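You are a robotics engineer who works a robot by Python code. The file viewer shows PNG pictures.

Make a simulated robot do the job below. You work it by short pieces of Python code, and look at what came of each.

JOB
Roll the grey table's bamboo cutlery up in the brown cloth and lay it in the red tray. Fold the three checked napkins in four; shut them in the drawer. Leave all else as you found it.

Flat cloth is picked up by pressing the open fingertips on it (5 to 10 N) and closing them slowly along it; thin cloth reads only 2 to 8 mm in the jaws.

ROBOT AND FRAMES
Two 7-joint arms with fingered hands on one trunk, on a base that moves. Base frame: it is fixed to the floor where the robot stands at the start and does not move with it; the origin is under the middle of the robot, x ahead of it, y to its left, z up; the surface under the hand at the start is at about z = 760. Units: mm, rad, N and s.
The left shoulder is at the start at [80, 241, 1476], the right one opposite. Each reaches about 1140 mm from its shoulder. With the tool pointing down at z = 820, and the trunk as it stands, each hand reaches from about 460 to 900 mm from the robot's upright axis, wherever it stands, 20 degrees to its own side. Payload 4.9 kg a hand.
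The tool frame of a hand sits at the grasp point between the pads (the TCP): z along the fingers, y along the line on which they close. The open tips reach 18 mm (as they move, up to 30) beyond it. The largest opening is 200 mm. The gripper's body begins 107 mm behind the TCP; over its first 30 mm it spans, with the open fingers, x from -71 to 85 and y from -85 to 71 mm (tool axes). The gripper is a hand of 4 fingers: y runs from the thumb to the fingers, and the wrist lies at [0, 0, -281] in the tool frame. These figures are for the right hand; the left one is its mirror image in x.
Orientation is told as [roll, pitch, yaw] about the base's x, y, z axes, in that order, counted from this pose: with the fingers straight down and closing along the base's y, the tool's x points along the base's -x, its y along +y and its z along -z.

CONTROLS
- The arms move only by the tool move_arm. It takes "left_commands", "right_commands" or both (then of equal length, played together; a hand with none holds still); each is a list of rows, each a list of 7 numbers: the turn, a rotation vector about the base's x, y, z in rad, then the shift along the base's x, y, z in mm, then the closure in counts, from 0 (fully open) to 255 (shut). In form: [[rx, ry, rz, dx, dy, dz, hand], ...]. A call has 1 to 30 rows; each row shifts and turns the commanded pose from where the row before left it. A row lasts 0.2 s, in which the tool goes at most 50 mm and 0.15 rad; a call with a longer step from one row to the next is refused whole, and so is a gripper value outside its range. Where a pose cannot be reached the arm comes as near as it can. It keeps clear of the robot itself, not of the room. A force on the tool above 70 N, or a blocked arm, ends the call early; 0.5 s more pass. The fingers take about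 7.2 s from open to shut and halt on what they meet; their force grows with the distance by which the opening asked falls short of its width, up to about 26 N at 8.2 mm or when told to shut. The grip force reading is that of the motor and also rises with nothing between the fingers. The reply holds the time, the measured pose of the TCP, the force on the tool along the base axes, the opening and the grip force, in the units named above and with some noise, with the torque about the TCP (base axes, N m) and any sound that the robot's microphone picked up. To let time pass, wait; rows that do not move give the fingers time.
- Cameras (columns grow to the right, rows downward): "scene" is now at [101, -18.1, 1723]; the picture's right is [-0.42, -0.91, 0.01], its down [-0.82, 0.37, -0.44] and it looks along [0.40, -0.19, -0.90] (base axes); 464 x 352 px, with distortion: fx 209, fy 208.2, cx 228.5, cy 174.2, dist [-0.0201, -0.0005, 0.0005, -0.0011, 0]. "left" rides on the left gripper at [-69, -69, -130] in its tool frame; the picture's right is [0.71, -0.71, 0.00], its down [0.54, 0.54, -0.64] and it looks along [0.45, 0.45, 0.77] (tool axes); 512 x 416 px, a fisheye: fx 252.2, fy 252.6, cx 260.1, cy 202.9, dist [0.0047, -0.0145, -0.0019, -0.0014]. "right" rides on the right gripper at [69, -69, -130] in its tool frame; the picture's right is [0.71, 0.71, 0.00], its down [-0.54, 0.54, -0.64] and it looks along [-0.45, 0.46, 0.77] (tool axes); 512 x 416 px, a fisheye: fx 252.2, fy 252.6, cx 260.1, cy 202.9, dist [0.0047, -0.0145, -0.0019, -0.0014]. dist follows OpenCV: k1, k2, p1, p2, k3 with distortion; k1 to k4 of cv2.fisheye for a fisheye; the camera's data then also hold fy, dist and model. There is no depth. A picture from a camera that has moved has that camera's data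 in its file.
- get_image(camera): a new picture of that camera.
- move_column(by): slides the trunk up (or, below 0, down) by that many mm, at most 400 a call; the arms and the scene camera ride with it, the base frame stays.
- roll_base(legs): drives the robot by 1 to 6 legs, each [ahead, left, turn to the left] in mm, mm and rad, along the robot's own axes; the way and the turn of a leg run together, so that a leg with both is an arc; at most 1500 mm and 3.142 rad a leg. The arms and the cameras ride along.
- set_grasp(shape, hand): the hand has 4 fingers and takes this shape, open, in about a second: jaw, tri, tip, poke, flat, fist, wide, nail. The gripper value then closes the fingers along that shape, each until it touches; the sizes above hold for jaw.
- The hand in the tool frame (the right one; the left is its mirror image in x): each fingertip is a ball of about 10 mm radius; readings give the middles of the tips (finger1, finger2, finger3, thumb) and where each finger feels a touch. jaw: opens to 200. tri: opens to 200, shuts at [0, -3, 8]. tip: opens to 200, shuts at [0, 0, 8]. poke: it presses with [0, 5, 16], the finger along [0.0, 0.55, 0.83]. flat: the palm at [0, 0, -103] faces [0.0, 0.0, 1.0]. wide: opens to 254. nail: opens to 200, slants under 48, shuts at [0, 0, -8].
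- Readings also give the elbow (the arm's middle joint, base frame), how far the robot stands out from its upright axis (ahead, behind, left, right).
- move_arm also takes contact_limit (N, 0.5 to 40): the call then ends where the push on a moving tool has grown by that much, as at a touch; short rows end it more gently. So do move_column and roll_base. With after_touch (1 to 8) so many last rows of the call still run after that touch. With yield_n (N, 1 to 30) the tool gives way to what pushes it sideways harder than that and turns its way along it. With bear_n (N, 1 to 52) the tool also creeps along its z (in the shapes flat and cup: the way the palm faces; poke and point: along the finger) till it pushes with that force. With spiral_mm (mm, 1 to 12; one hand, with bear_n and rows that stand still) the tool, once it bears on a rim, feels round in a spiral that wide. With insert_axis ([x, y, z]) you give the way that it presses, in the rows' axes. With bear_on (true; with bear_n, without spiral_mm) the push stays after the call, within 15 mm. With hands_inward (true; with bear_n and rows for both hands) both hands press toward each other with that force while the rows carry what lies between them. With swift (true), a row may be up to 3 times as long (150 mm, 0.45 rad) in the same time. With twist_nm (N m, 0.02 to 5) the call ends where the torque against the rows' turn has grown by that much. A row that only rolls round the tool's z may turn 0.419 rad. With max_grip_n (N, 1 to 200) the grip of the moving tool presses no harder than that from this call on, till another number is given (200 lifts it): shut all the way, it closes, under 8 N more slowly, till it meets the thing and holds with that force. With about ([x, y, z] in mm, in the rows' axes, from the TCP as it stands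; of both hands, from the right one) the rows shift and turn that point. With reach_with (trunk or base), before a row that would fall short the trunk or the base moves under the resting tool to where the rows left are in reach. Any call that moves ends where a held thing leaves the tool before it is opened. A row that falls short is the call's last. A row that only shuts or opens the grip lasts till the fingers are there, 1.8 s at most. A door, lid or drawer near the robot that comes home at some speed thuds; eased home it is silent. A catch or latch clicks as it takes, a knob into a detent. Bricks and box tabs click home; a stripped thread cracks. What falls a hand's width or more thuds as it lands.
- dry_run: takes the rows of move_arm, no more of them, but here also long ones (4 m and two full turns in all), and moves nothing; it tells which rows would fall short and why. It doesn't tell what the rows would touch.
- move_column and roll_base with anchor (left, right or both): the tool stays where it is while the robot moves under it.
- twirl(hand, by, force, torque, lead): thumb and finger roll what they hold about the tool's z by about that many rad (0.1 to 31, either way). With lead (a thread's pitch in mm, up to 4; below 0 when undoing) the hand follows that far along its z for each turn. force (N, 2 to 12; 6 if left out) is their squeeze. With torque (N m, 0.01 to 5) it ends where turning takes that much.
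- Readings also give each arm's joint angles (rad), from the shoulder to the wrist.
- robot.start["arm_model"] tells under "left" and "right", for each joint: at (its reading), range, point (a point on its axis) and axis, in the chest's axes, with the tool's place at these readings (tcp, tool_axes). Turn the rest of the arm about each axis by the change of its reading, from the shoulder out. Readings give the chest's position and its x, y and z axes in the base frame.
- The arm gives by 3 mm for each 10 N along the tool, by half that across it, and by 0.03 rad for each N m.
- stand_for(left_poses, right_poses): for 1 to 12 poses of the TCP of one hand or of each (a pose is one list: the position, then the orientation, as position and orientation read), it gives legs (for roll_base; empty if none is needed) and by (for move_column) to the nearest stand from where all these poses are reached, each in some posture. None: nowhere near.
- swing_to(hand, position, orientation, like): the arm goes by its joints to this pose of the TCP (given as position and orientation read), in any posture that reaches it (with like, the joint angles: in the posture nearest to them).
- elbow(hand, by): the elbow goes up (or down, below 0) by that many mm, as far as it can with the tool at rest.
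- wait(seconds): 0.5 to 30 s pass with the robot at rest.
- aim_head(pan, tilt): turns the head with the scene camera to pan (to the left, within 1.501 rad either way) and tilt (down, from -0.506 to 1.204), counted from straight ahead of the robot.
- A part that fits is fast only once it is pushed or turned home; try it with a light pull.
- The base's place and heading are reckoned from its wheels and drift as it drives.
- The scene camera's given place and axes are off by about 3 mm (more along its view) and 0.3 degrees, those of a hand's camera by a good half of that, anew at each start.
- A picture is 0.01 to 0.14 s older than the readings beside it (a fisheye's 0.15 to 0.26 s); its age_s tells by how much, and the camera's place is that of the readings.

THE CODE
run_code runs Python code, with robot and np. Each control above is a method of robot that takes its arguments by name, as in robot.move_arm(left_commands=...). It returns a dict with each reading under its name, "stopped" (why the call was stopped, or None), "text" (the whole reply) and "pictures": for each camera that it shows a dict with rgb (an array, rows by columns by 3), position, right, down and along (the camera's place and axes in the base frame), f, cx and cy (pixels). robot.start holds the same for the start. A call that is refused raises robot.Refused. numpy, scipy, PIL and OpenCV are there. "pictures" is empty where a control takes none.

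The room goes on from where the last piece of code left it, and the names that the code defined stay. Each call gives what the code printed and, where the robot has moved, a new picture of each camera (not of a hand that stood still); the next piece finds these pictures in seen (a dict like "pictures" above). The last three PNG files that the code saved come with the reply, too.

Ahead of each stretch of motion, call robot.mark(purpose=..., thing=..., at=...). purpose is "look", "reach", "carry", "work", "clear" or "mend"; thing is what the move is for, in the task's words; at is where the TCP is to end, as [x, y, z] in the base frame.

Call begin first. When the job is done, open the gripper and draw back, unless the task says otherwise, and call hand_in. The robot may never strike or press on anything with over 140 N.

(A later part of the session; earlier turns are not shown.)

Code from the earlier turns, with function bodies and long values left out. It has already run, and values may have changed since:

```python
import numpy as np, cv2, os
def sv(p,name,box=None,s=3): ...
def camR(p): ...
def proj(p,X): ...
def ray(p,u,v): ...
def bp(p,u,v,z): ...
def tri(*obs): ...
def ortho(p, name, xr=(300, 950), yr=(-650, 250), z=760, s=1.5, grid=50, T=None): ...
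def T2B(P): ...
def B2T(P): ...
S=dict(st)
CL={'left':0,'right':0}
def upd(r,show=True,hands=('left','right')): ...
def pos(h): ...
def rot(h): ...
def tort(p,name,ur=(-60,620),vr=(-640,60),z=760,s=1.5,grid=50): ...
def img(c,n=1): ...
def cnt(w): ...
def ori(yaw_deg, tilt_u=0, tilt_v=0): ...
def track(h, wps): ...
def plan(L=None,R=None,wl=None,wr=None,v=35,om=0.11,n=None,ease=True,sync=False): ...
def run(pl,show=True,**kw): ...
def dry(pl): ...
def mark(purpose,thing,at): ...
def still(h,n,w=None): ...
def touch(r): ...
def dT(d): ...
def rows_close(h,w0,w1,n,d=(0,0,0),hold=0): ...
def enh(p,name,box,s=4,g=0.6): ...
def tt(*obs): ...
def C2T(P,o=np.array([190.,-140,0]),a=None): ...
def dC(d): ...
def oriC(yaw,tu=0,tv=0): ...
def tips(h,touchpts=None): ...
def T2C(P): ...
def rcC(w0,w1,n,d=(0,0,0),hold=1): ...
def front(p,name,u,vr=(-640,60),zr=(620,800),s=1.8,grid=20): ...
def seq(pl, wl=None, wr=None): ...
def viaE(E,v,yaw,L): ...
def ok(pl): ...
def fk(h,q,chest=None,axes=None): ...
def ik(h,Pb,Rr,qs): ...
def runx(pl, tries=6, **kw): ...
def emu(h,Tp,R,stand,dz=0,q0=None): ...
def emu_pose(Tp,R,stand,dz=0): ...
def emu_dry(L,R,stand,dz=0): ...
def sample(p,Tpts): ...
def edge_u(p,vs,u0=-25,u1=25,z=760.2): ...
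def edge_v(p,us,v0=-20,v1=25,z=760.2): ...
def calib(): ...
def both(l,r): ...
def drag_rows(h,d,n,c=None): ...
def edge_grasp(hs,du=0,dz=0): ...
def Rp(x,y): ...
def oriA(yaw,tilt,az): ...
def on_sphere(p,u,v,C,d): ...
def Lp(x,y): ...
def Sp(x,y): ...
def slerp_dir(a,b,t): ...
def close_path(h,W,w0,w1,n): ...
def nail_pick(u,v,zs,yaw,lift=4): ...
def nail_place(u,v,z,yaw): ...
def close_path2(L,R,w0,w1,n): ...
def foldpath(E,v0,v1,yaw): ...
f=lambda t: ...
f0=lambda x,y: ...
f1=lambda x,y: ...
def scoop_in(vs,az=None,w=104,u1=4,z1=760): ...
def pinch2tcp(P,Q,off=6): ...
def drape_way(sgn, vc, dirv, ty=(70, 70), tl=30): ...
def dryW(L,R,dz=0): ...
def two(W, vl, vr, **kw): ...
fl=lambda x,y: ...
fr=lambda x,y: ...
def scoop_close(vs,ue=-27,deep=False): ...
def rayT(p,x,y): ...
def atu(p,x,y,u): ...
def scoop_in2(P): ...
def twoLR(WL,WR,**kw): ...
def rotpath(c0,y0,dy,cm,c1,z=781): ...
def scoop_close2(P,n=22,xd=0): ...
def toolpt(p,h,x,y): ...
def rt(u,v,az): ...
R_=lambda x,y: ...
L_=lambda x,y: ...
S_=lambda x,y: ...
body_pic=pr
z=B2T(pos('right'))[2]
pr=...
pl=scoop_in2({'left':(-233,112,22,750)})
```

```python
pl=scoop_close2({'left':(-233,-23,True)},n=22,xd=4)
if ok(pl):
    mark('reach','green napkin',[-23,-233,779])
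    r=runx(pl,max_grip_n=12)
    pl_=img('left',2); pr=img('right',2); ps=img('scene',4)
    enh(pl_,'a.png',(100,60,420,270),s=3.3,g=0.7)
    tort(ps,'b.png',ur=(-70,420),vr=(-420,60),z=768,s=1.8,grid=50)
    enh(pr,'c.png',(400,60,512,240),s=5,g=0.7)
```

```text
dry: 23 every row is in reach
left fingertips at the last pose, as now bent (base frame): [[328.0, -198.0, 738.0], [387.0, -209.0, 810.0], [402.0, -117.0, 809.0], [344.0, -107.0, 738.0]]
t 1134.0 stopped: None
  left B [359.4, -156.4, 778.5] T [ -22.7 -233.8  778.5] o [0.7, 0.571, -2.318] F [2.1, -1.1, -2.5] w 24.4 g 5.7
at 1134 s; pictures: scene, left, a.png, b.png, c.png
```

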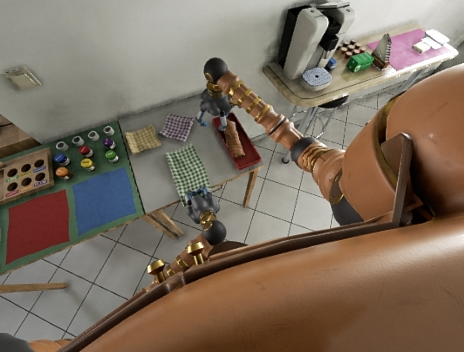

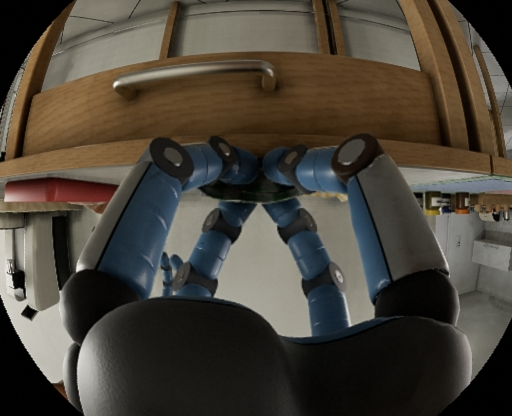

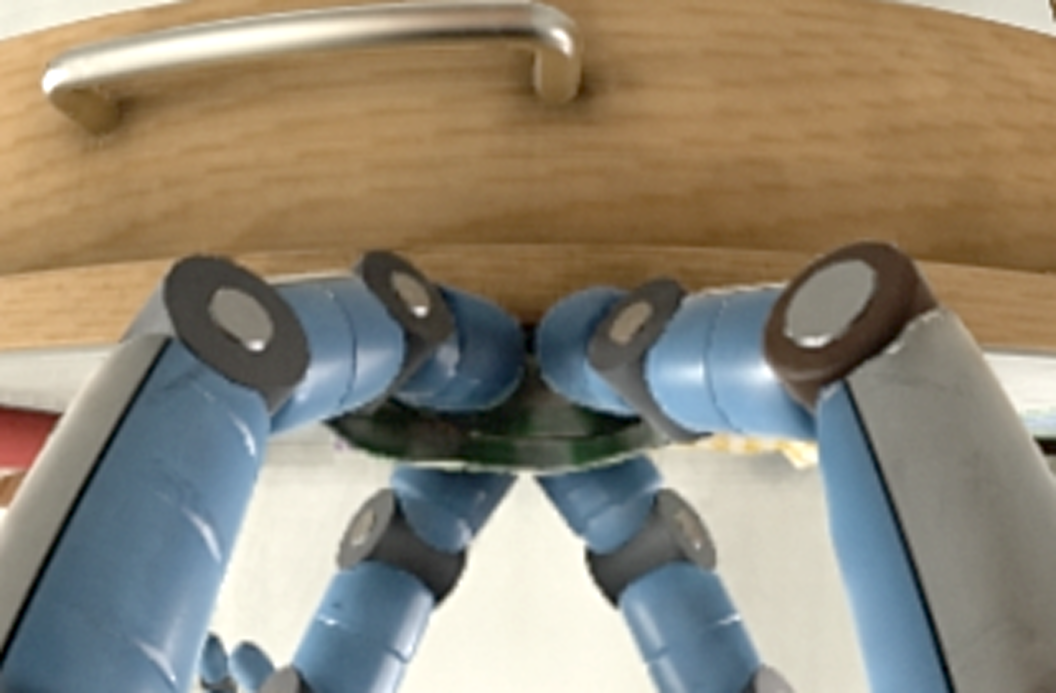

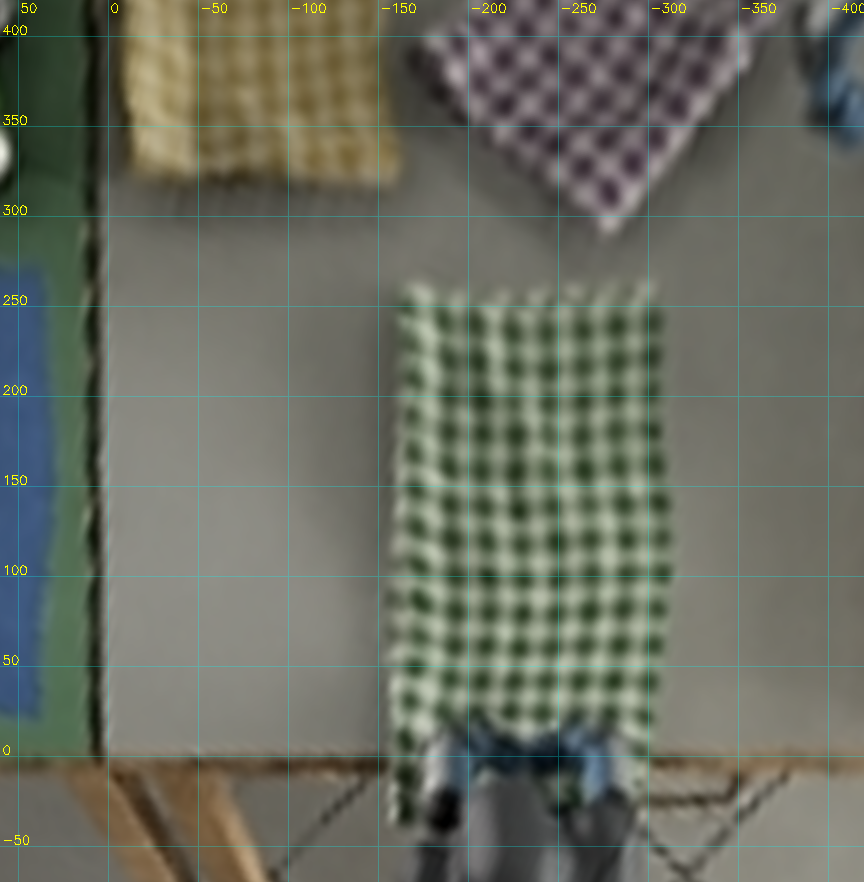

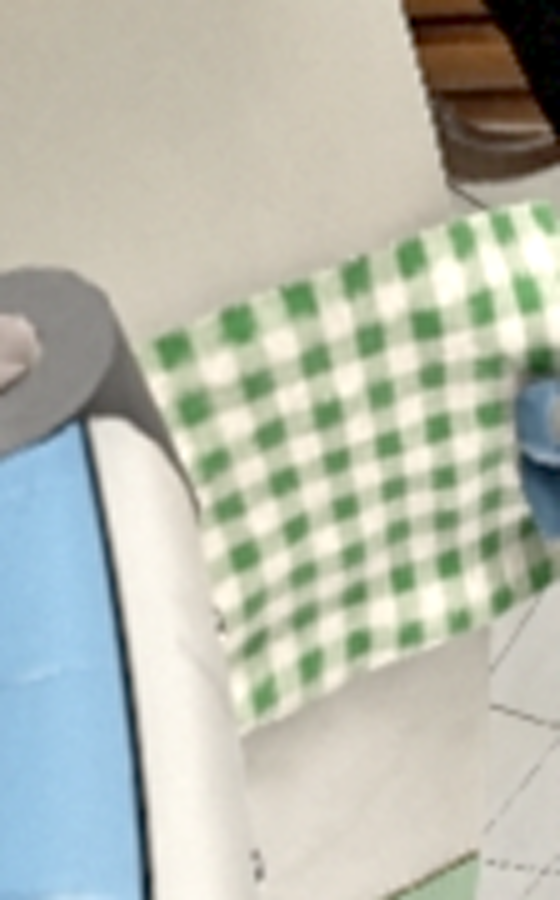

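```python
E=[(2,812,44),(39,848,33),(78,865,23),(118,866,13),(160,847,3),(194,808,-5)]
pl=plan(L=foldpath(E,-234,-238,-135),v=17,om=0.08)
pl['left_commands']=still('left',2)['left_commands']+pl['left_commands']
if ok(pl):
    mark('work','green napkin',[195,-238,816])
    r=runx(pl)
    pl_=img('left',2); pr=img('right',2); ps=img('scene',4)
    tort(pl_,'a.png',ur=(60,330),vr=(-380,-100),z=768,s=3,grid=50)
    enh(pr,'c.png',(300,80,512,280),s=5,g=0.7)
```

```text
dry: 21 every row is in reach
left fingertips at the last pose, as now bent (base frame): [[560.0, -207.0, 813.0], [580.0, -209.0, 810.0], [584.0, -190.0, 811.0], [563.0, -185.0, 812.0]]
t 1138.8 stopped: None
  left B [573.2, -198.1, 816.3] T [ 195.1 -238.1  816.3] o [-0.056, -0.058, -2.532] F [1.2, -2.0, -1.4] w 13.9 g 5.6
at 1139 s; pictures: scene, left, a.png, c.png
```

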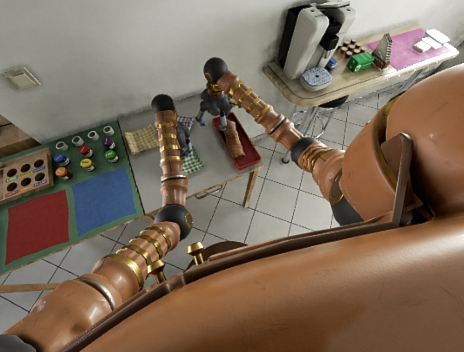

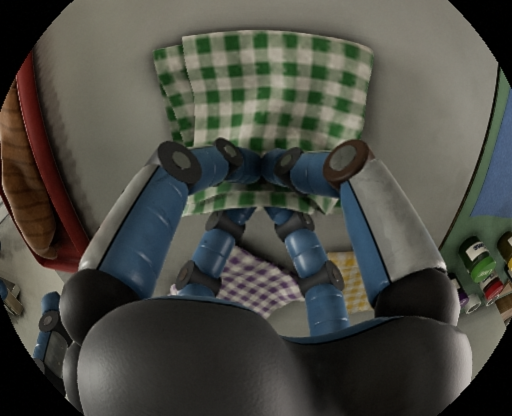

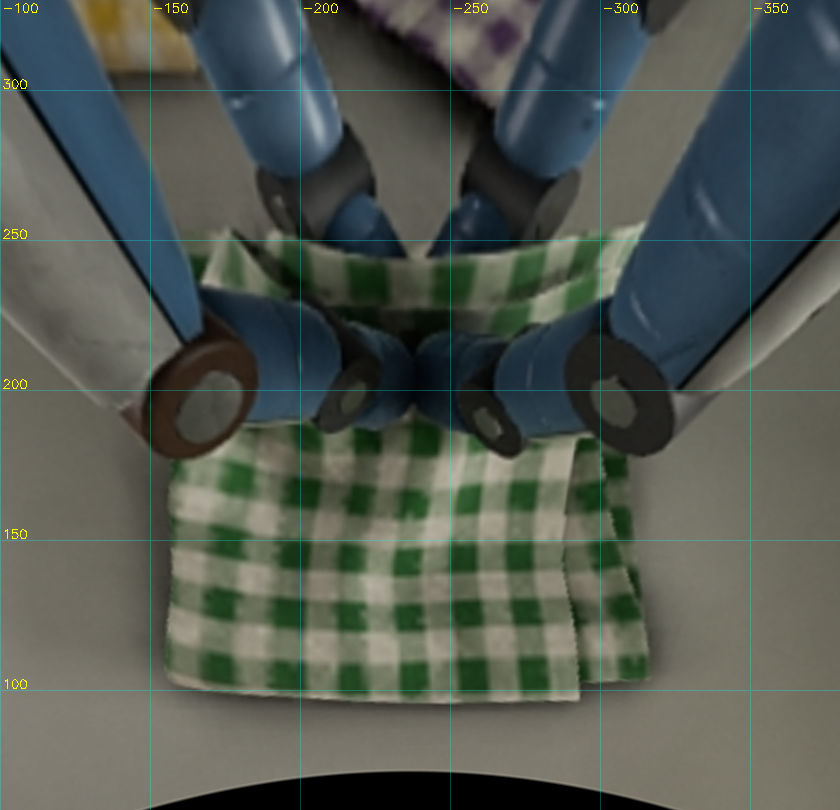

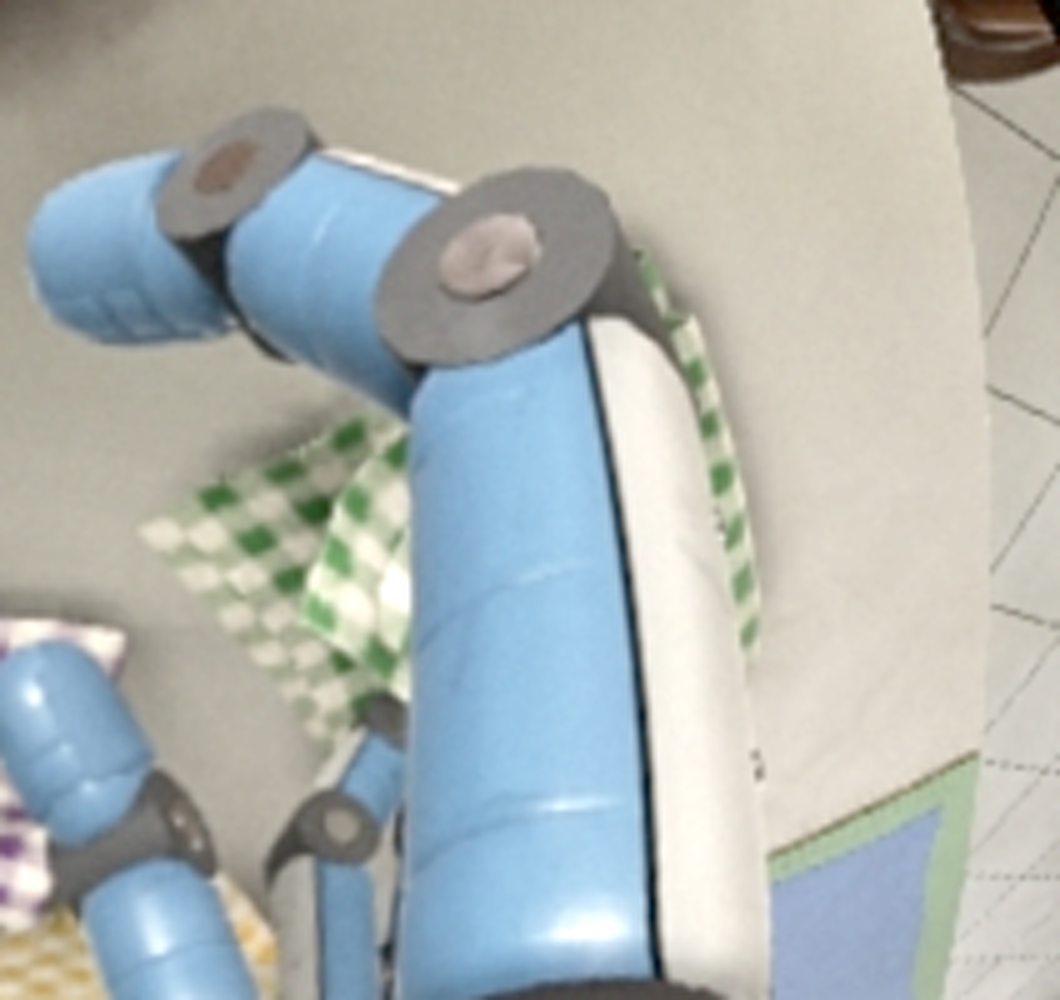

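```python
pl=plan(L=[([214,-239,806],ori(-135,-8)),([226,-239,793],ori(-135,-9))],n=4,ease=False)
pl['left_commands']+=rows_close('left',14,56,8,d=(9,0,11))
if ok(pl):
    mark('work','green napkin',[226,-239,793])
    r=runx(pl)
    pl=plan(L=[([252,-238,813],ori(-135,-8)),([260,-232,840],ori(-135,-3)),([240,-215,868],ori(-135,2))],wl=84,v=16,om=0.06)
    for i in range(3): pl['left_commands'][i][6]=CL['left']
    if ok(pl):
        mark('clear','green napkin',[240,-215,868])
        r=runx(pl)
    pl_=img('left',2); pr=img('right',2); ps=img('scene',4)
    tort(pl_,'a.png',ur=(60,330),vr=(-380,-100),z=772,s=3,grid=50)
    tort(ps,'b.png',ur=(-70,520),vr=(-480,60),z=772,s=1.6,grid=50)
    enh(pr,'c.png',(300,80,512,280),s=5,g=0.7)
```

```text
dry: 12 every row is in reach
left fingertips at the last pose, as now bent (base frame): [[600.0, -211.0, 800.0], [619.0, -215.0, 797.0], [622.0, -199.0, 797.0], [603.0, -194.0, 799.0]]
t 1141.8 stopped: None
  left B [612.3, -206.2, 804.0] T [ 235.  -239.3  804. ] o [-0.115, -0.11, -2.522] F [2.6, -0.5, -0.7] w 56.4 g 0.1
dry: 8 every row is in reach
left fingertips at the last pose, as now bent (base frame): [[591.0, -204.0, 859.0], [643.0, -213.0, 861.0], [652.0, -161.0, 861.0], [600.0, -153.0, 859.0]]
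t 1143.7 stopped: None
  left B [621.2, -183.0, 868.0] T [ 239.8 -214.9  868. ] o [0.03, 0.026, -2.529] F [0.6, 1.0, -0.7] w 84.8 g 0.0
at 1144 s; pictures: scene, left, a.png, b.png, c.png
```

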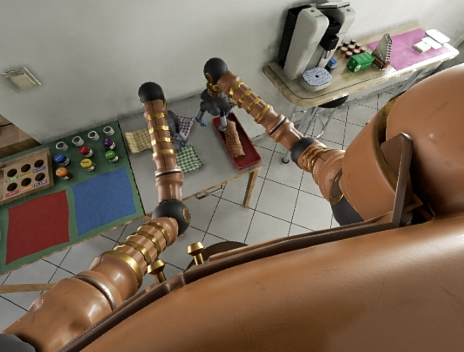

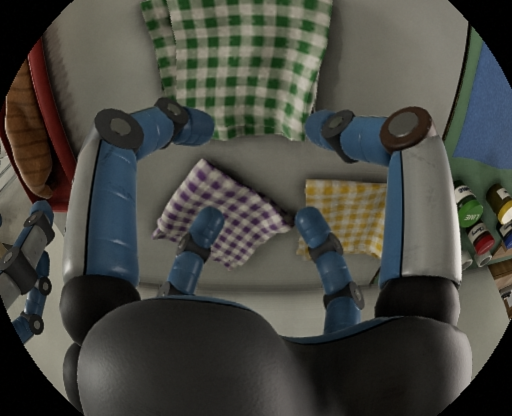

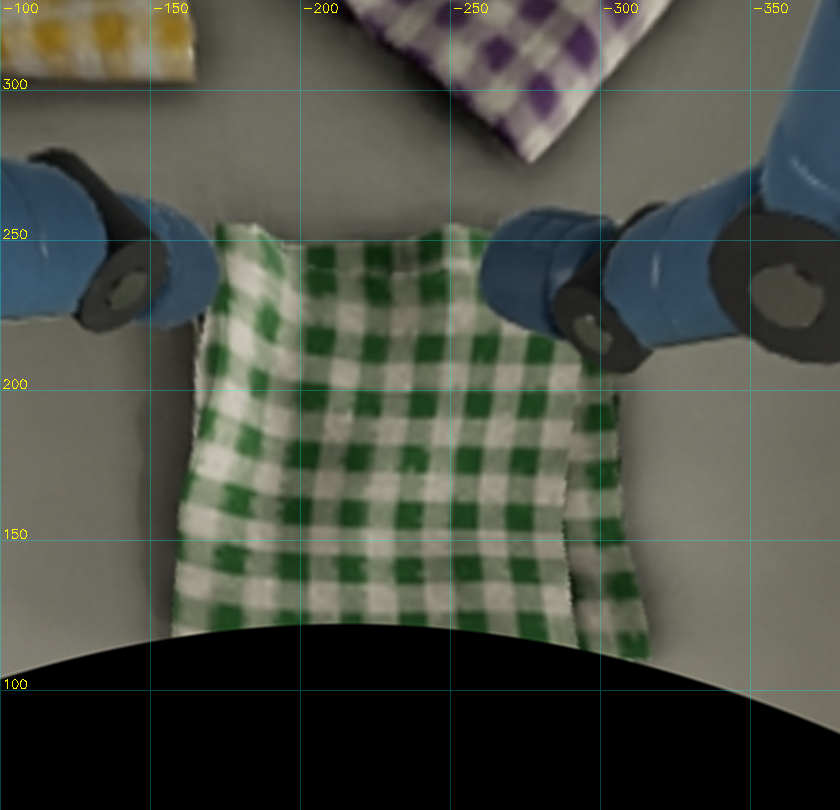

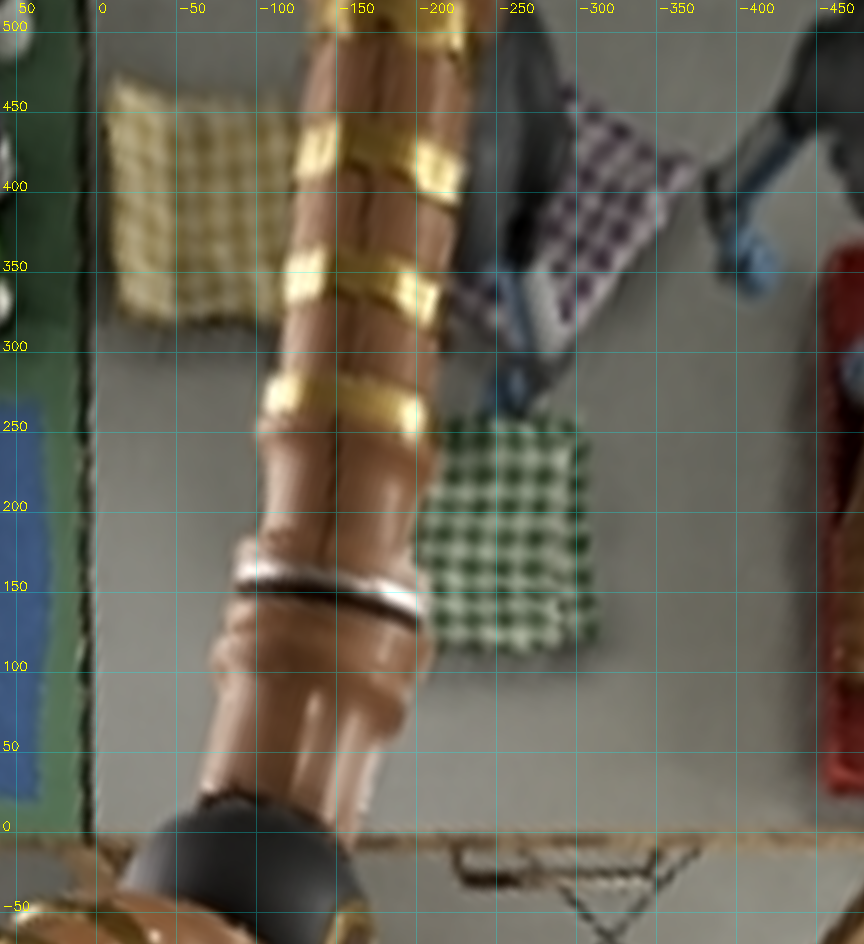

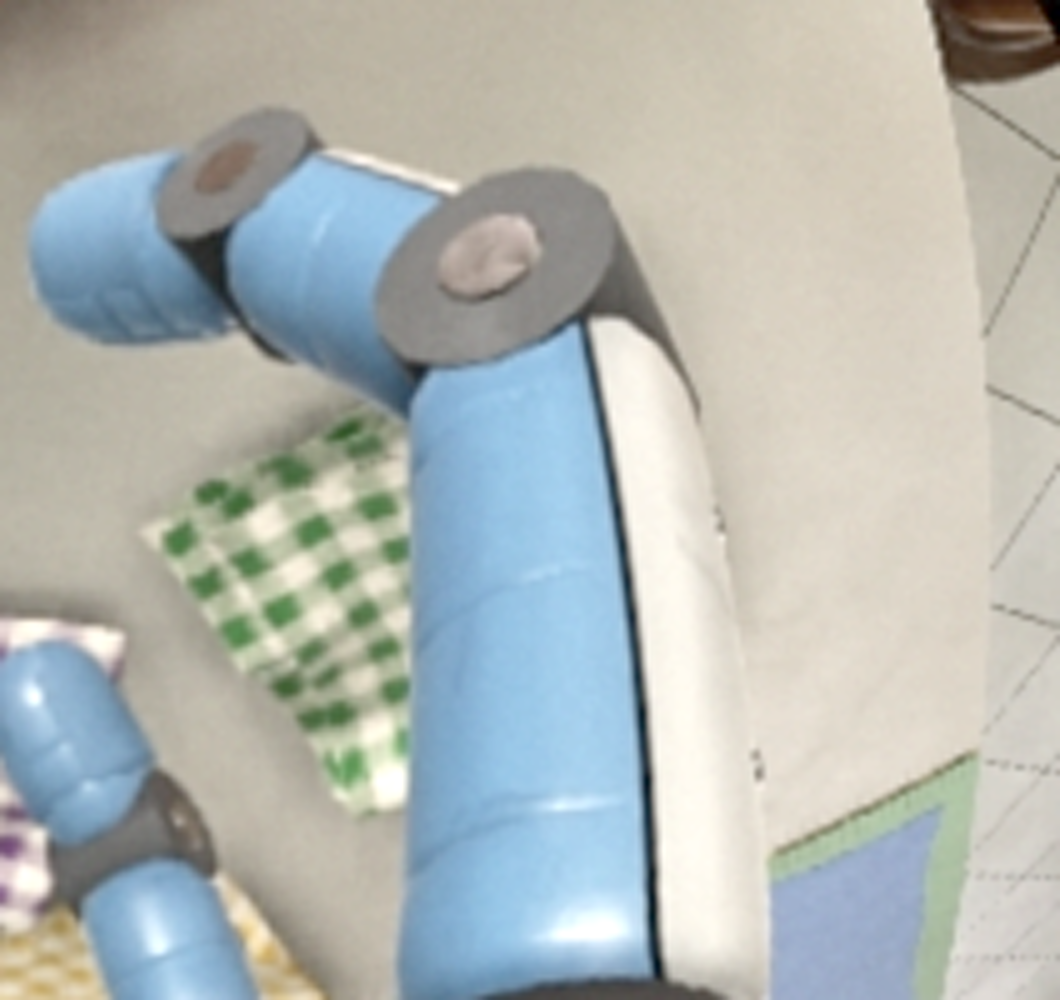

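```python
enh(body_pic,'a.png',(420,0,512,260),s=4,g=0.7)
ax=B2T([S['robot x, y, heading'][0],S['robot x, y, heading'][1],0])[:2]; print(ax)
def tang(p,x,y):
    o,d=rayT(p,x,y); t=np.dot(ax-o[:2],d[:2])/np.dot(d[:2],d[:2]); q=o+t*d
    return round(float(np.linalg.norm(q[:2]-ax))),q.round(0).tolist()
for xy in [(457,176),(470,187),(485,201),(500,213),(510,221),(452,5),(460,14),(475,30)]: print(xy,tang(body_pic,*xy))
for xy in [(300+950/5,80+78/5),(300+1000/5,80+82/5),(300+1050/5,80+72/5)]: print(xy,tang(pr,*xy))
```

```text
[-475.67848845 -199.96746143]
(457, 176) (183, [-388.0, -40.0, 471.0])
(470, 187) (175, [-393.0, -45.0, 526.0])
(485, 201) (168, [-399.0, -51.0, 586.0])
(500, 213) (156, [-407.0, -60.0, 639.0])
(510, 221) (147, [-413.0, -67.0, 673.0])
(452, 5) (302, [-380.0, -487.0, 308.0])
(460, 14) (278, [-400.0, -467.0, 323.0])
(475, 30) (239, [-427.0, -434.0, 364.0])
(490.0, 95.6) (281, [-264.0, -16.0, 368.0])
(500.0, 96.4) (260, [-285.0, -24.0, 405.0])
(510.0, 94.4) (231, [-313.0, -36.0, 435.0])
at 1144 s; pictures: a.png
```

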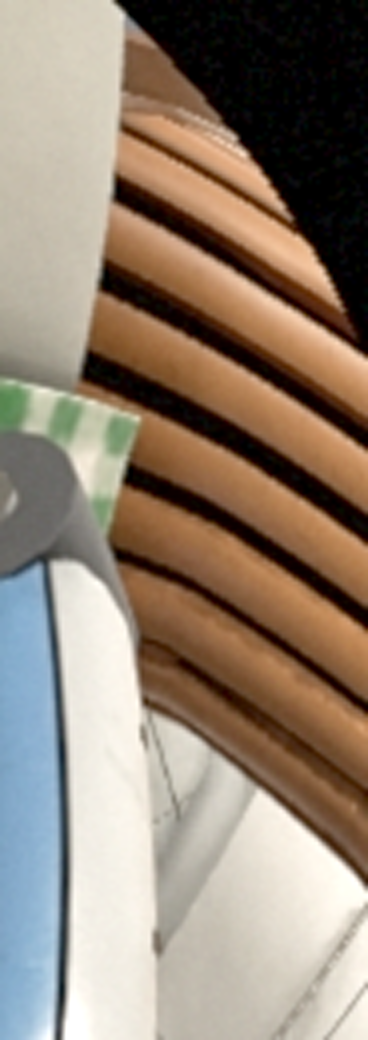

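```python
pl_=img('left',5); pr=img('right',5)
enh(pl_,'a.png',(140,145,305,280),s=6.5,g=0.75)
enh(pr,'b.png',(200,185,340,280),s=7.5,g=0.75)
tort(pl_,'c.png',ur=(260,520),vr=(-400,-140),z=772,s=3.6,grid=50)
```

```text
at 1144 s; pictures: a.png, b.png, c.png
```

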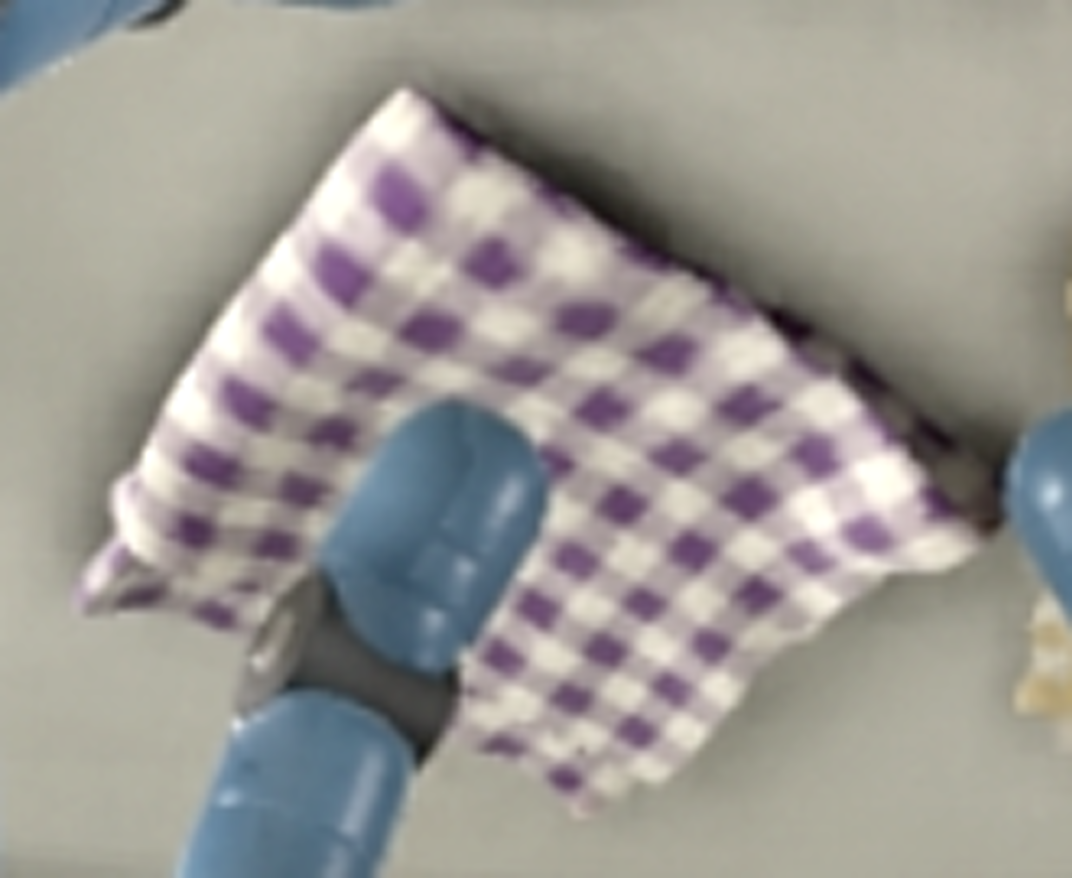

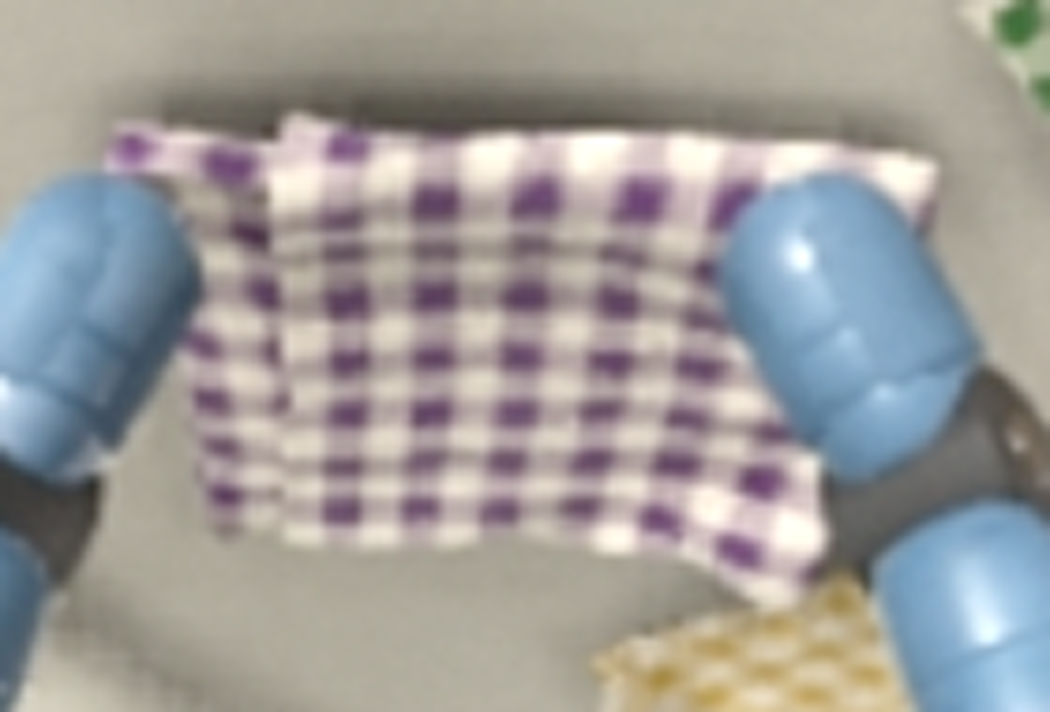

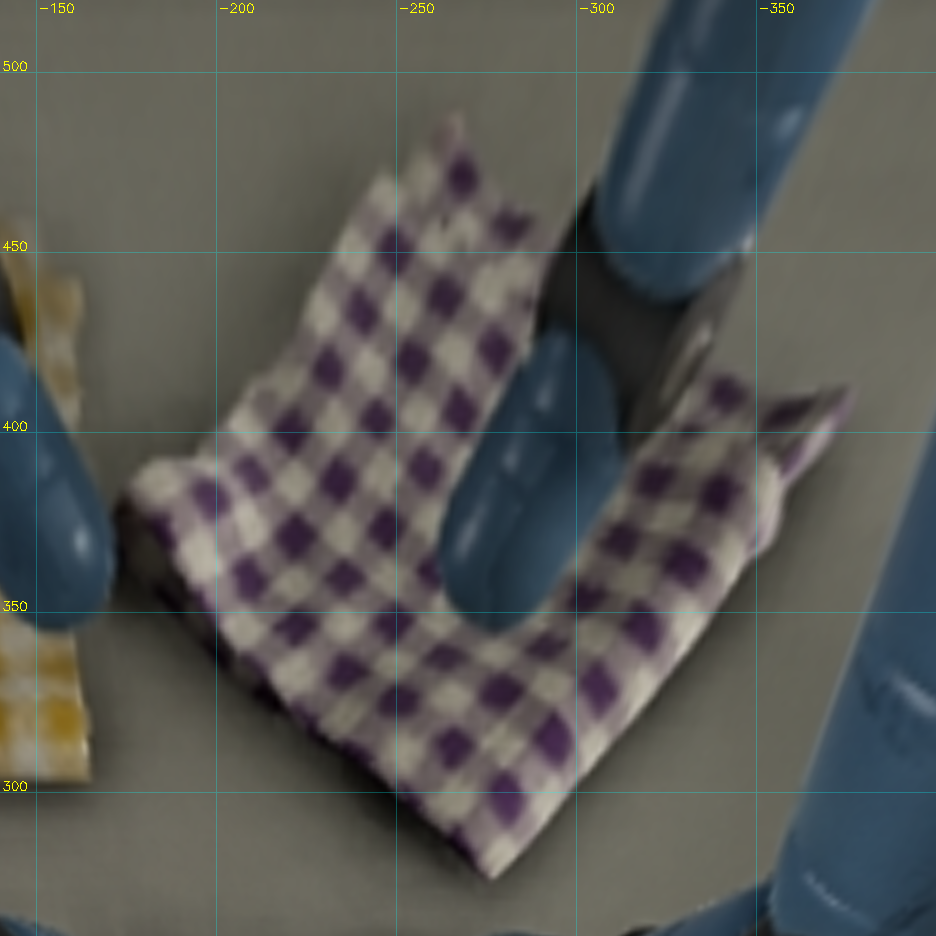

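```python
def short(t): return t.split('left fingertips')[0].split('right fingertips')[0].strip()[:420]
for stand in [(-640,-200,0),(-700,-200,0),(-680,-120,0)]:
  for dz in (0,-120):
    print('==',stand,dz)
    R=[([-60,-300,830],ori(-45,40)),([-70,-295,700],ori(-45,68)),([0,-295,681],ori(-45,70)),([-140,-295,681],ori(-45,60)),([-280,-295,681],ori(-45,48)),([-320,-295,700],ori(-45,48)),([-300,-300,860],ori(-45,30))]
    print(' handle',short(emu_dry(None,R,stand,dz)))
    R=[([178,-235,830],ori(-45,0)),([178,-235,783],ori(-45,0)),([40,-300,783],ori(-45,0)),([-50,-300,803],ori(-45,45)),([-50,-300,752],ori(-45,50)),([22,-300,752],ori(-45,50)),([-27,-300,779],ori(-45,50)),([-30,-380,920],ori(-45,25)),([-30,-440,815],ori(-45,15)),([-150,-440,675],ori(-45,12))]
    print(' R',short(emu_dry(None,R,stand,dz)))
    L=[([190,-85,830],ori(-135,0)),([190,-85,783],ori(-135,0)),([40,-85,783],ori(-135,0)),([-50,-85,803],ori(-135,45)),([-50,-85,752],ori(-135,50)),([22,-85,752],ori(-135,50)),([-27,-85,779],ori(-135,50)),([-30,-200,920],ori(-135,25)),([-30,-290,815],ori(-135,15)),([-150,-290,675],ori(-135,12))]
    print(' L',short(emu_dry(L,[([-100,-560,950],ori(-45,20))]*len(L),stand,dz)))
```

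```text
== (-640, -200, 0) 0
 handle every row is in reach
 R right hand would fall short: row 3, 4, 5, 6, 7, 8, 9, 10 (row 3: the arm would meet the other arm; short by 134.0 mm and 0.0 rad; another posture of the arm reaches the last pose; with reach_with the robot looks for a place from which the rows are in reach)
 L every row is in reach
== (-640, -200, 0) -120
 handle right hand would fall short: row 7 (row 7: joint 4 at its end (1 is at the shoulder); short by 75.0 mm and 0.14 rad; the last pose is in reach with the trunk moved by 100.0 mm; with reach_with the robot looks for a place from which the rows are in reach)
 R right hand would fall short: row 1, 2, 3, 4, 5, 6, 7, 8, 9, 10 (row 1: the arm would meet the other arm; short by 26.0 mm and 0.105 rad; another posture of the arm reaches the last pose; with reach_with the robot looks for a place from which the rows are in reach)
 L every row is in reach
== (-700, -200, 0) 0
 handle every row is in reach
 R right hand would fall short: row 1, 2, 3, 4, 5, 6, 7, 8, 9, 10 (row 1: the arm is stretched; short by 10.0 mm and 0.035 rad; another posture of the arm reaches the last pose; with reach_with the robot looks for a place from which the rows are in reach)
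 L left hand would fall short: row 1, 2 (row 1: the arm is stretched; short by 9.0 mm and 0.0 rad; another posture of the arm reaches the last pose; with reach_with the robot looks for a place from which the rows are in reach)
== (-700, -200, 0) -120
 handle right hand would fall short: row 7 (row 7: joint 4 at its end (1 is at the shoulder); short by 54.0 mm and 0.087 rad; the last pose is in reach with the trunk moved by 50.0 mm; with reach_with the robot looks for a place from which the rows are in reach)
 R every row is in reach
 L every row is in reach
== (-680, -120, 0) 0
 handle every row is in reach
 R every row is in reach
 L left hand would fall short: row 1, 2 (row 1: the arm is stretched; short by 5.0 mm and 0.0 rad; another posture of the arm reaches the last pose; with reach_with the robot looks for a place from which the rows are in reach)
== (-680, -120, 0) -120
 handle right hand would fall short: row 7 (row 7: joint 4 at its end (1 is at the shoulder); short by 89.0 mm and 0.175 rad; the last pose is in reach with the trunk moved by 100.0 mm; with reach_with the robot looks for a place from which the rows are in reach)
 R every row is in reach
 L every row is in reach
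at 1144 s; pictures: scene
```

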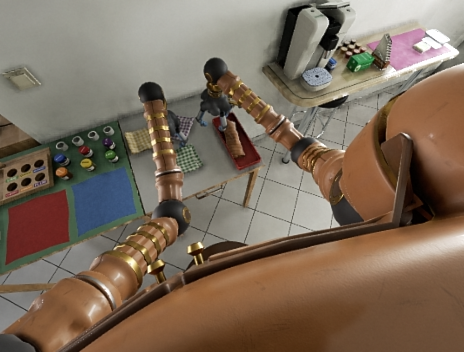

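```python
pl=plan(L=[([195,-226,838],ori(-135,1)),([182,-228,808],ori(-135,0)),([182,-228,790],ori(-135,0))],wl=84,v=20,om=0.08)
if ok(pl):
    mark('reach','folded green napkin',[182,-228,783])
    r=run(pl)
    z=B2T(pos('left'))[2]
    pl=plan(L=[([48,-90,z],ori(-135,0))],v=17,om=0.05)
    pl['left_commands']=drag_rows('left',(0,0,-4),1)+still('left',4)['left_commands']+pl['left_commands']
    if ok(pl):
        mark('carry','folded green napkin',[48,-90,781])
        r=run(pl,bear_n=5)
    pl_=img('left',2); pr=img('right',2); ps=img('scene',4)
    tort(pl_,'a.png',ur=(-80,190),vr=(-230,40),z=772,s=3,grid=50)
    tort(ps,'b.png',ur=(-70,520),vr=(-480,60),z=772,s=1.6,grid=50)
```

```text
dry: 8 every row is in reach
left fingertips at the last pose, as now bent (base frame): [[519.0, -216.0, 782.0], [592.0, -228.0, 782.0], [604.0, -156.0, 782.0], [532.0, -143.0, 783.0]]
t 1145.6 stopped: None
  left B [562.2, -185.7, 790.0] T [ 182.1 -227.7  790. ] o [-0.002, 0.002, -2.529] F [-0.6, 0.3, 0.1] w 84.8 g 0.1
dry: 19 every row is in reach
left fingertips at the last pose, as now bent (base frame): [[411.0, -57.0, 778.0], [483.0, -69.0, 778.0], [496.0, 3.0, 778.0], [423.0, 16.0, 778.0]]
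t 1149.7 stopped: None
  left B [453.8, -28.4, 780.9] T [ 48.3 -91.5 780.9] o [0.002, 0.0, -2.531] F [2.5, -2.8, 5.6] w 85.1 g 0.1
at 1150 s; pictures: scene, left, a.png, b.png
```

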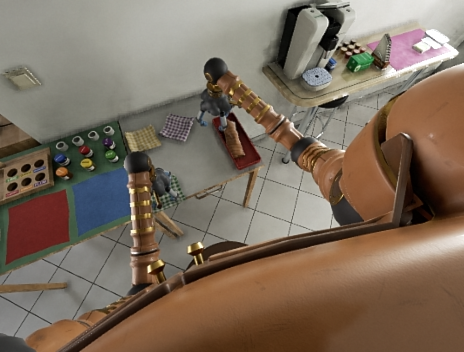

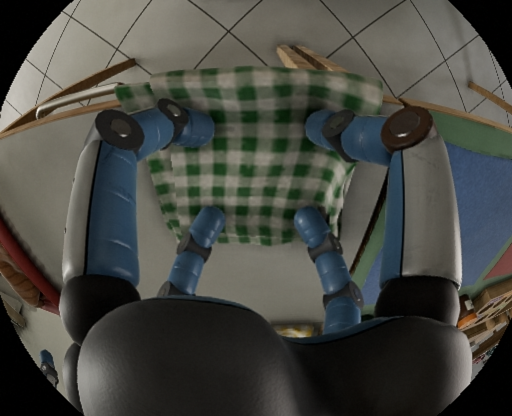

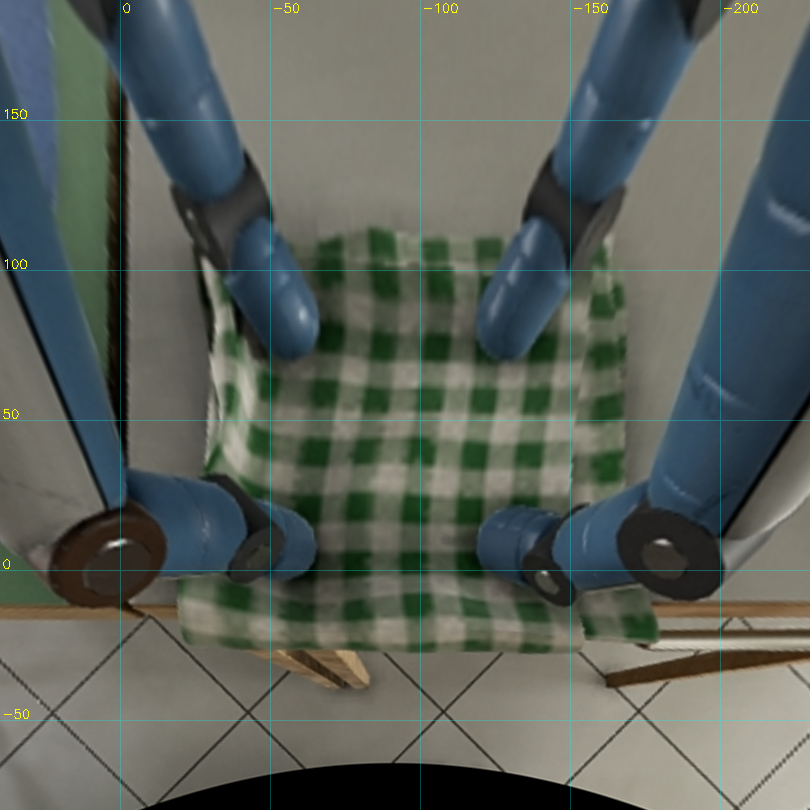

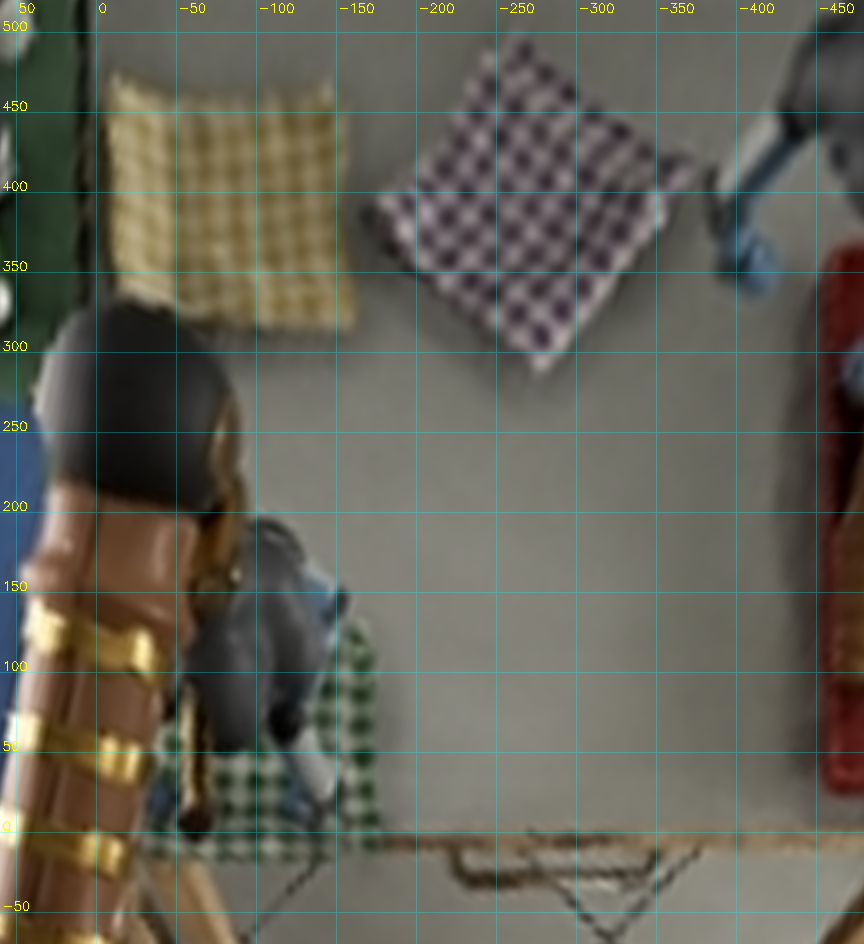

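```python
r=run({'left_commands':drag_rows('left',(-11,0,0),3)},bear_n=5)
pl=plan(L=[([42,-91,815],ori(-135,0)),([220,-75,860],ori(-135,2)),([360,-80,825],ori(-135,2)),([372,-82,791],ori(-135,1))],
        R=[([262,-425,898],ori(6,7)),([320,-335,865],ori(8,4)),([368,-274,825],ori(8,2)),([374,-271,791],ori(8,1))],wl=80,wr=78,v=28,om=0.08,sync=True)
r=robot.dry_run(**{k:v+[[0,0,0,0,0,-9,v[-1][6]]] for k,v in pl.items()}); print(len(pl['left_commands']),r['text'][:700])
```

```text
t 1150.7 stopped: None
  left B [442.9, -25.6, 781.0] T [ 37.  -90.6 781. ] o [-0.002, 0.0, -2.531] F [2.5, -1.4, 5.9] w 83.2 g 0.1
17 every row is in reach
left fingertips at the last pose, as now bent (base frame): [[731.0, -104.0, 771.0], [804.0, -117.0, 772.0], [816.0, -44.0, 772.0], [744.0, -32.0, 771.0]]
right fingertips at the last pose, as now bent (base frame): [[693.0, -260.0, 773.0], [746.0, -210.0, 774.0], [796.0, -264.0, 775.0], [742.0, -314.0, 774.0]]
at 1151 s; pictures: scene, left
```

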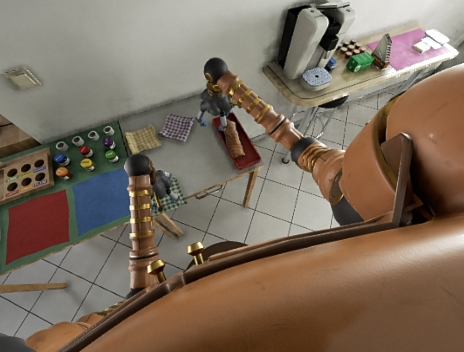

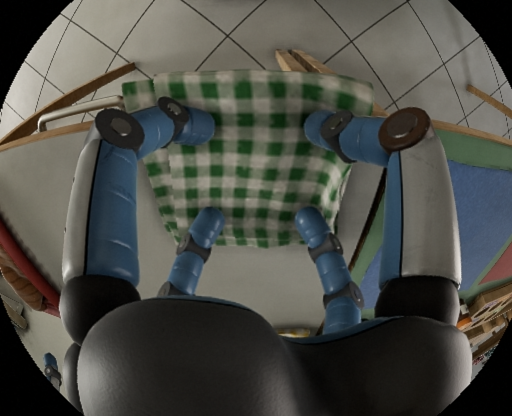

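```python
pl=plan(L=[([42,-91,830],ori(-135,0)),([220,-75,868],ori(-135,2)),([360,-80,835],ori(-135,2)),([373,-84,793],ori(-135,1))],
        R=[([262,-425,898],ori(6,7)),([320,-335,868],ori(8,4)),([368,-274,835],ori(8,2)),([374,-270,791],ori(8,1))],wl=80,wr=78,v=28,om=0.08,sync=True)
if ok(pl):
    mark('reach','folded purple napkin',[374,-270,783])
    r=run(pl)
    pl_=img('left',2); pr=img('right',2); ps=img('scene',4)
    tort(pl_,'a.png',ur=(260,520),vr=(-220,40),z=772,s=3,grid=50)
    tort(pr,'b.png',ur=(260,520),vr=(-400,-140),z=772,s=3,grid=50)
    tort(ps,'c.png',ur=(-70,520),vr=(-480,60),z=772,s=1.6,grid=50)
```

```text
dry: 18 every row is in reach
left fingertips at the last pose, as now bent (base frame): [[732.0, -106.0, 782.0], [805.0, -119.0, 783.0], [817.0, -46.0, 783.0], [745.0, -34.0, 782.0]]
right fingertips at the last pose, as now bent (base frame): [[694.0, -259.0, 782.0], [747.0, -209.0, 783.0], [797.0, -263.0, 784.0], [743.0, -313.0, 783.0]]
t 1156.2 stopped: stopped in row 3 (left hand): the held thing left the tool; the commanded pose is now the measured one
  left B [445.0, -25.9, 816.9] T [ 39.2 -90.5 816.9] o [0.0, -0.002, -2.522] F [2.6, 0.8, -1.2] w 74.9 g 0.1
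  right B [602.8, -397.2, 899.3] T [ 258.5 -429.1  899.3] o [-0.011, -0.124, -0.077] F [0.4, -2.3, -1.3] w 76.6 g 0.0
at 1156 s; pictures: scene, right, left, a.png, b.png, c.png
```

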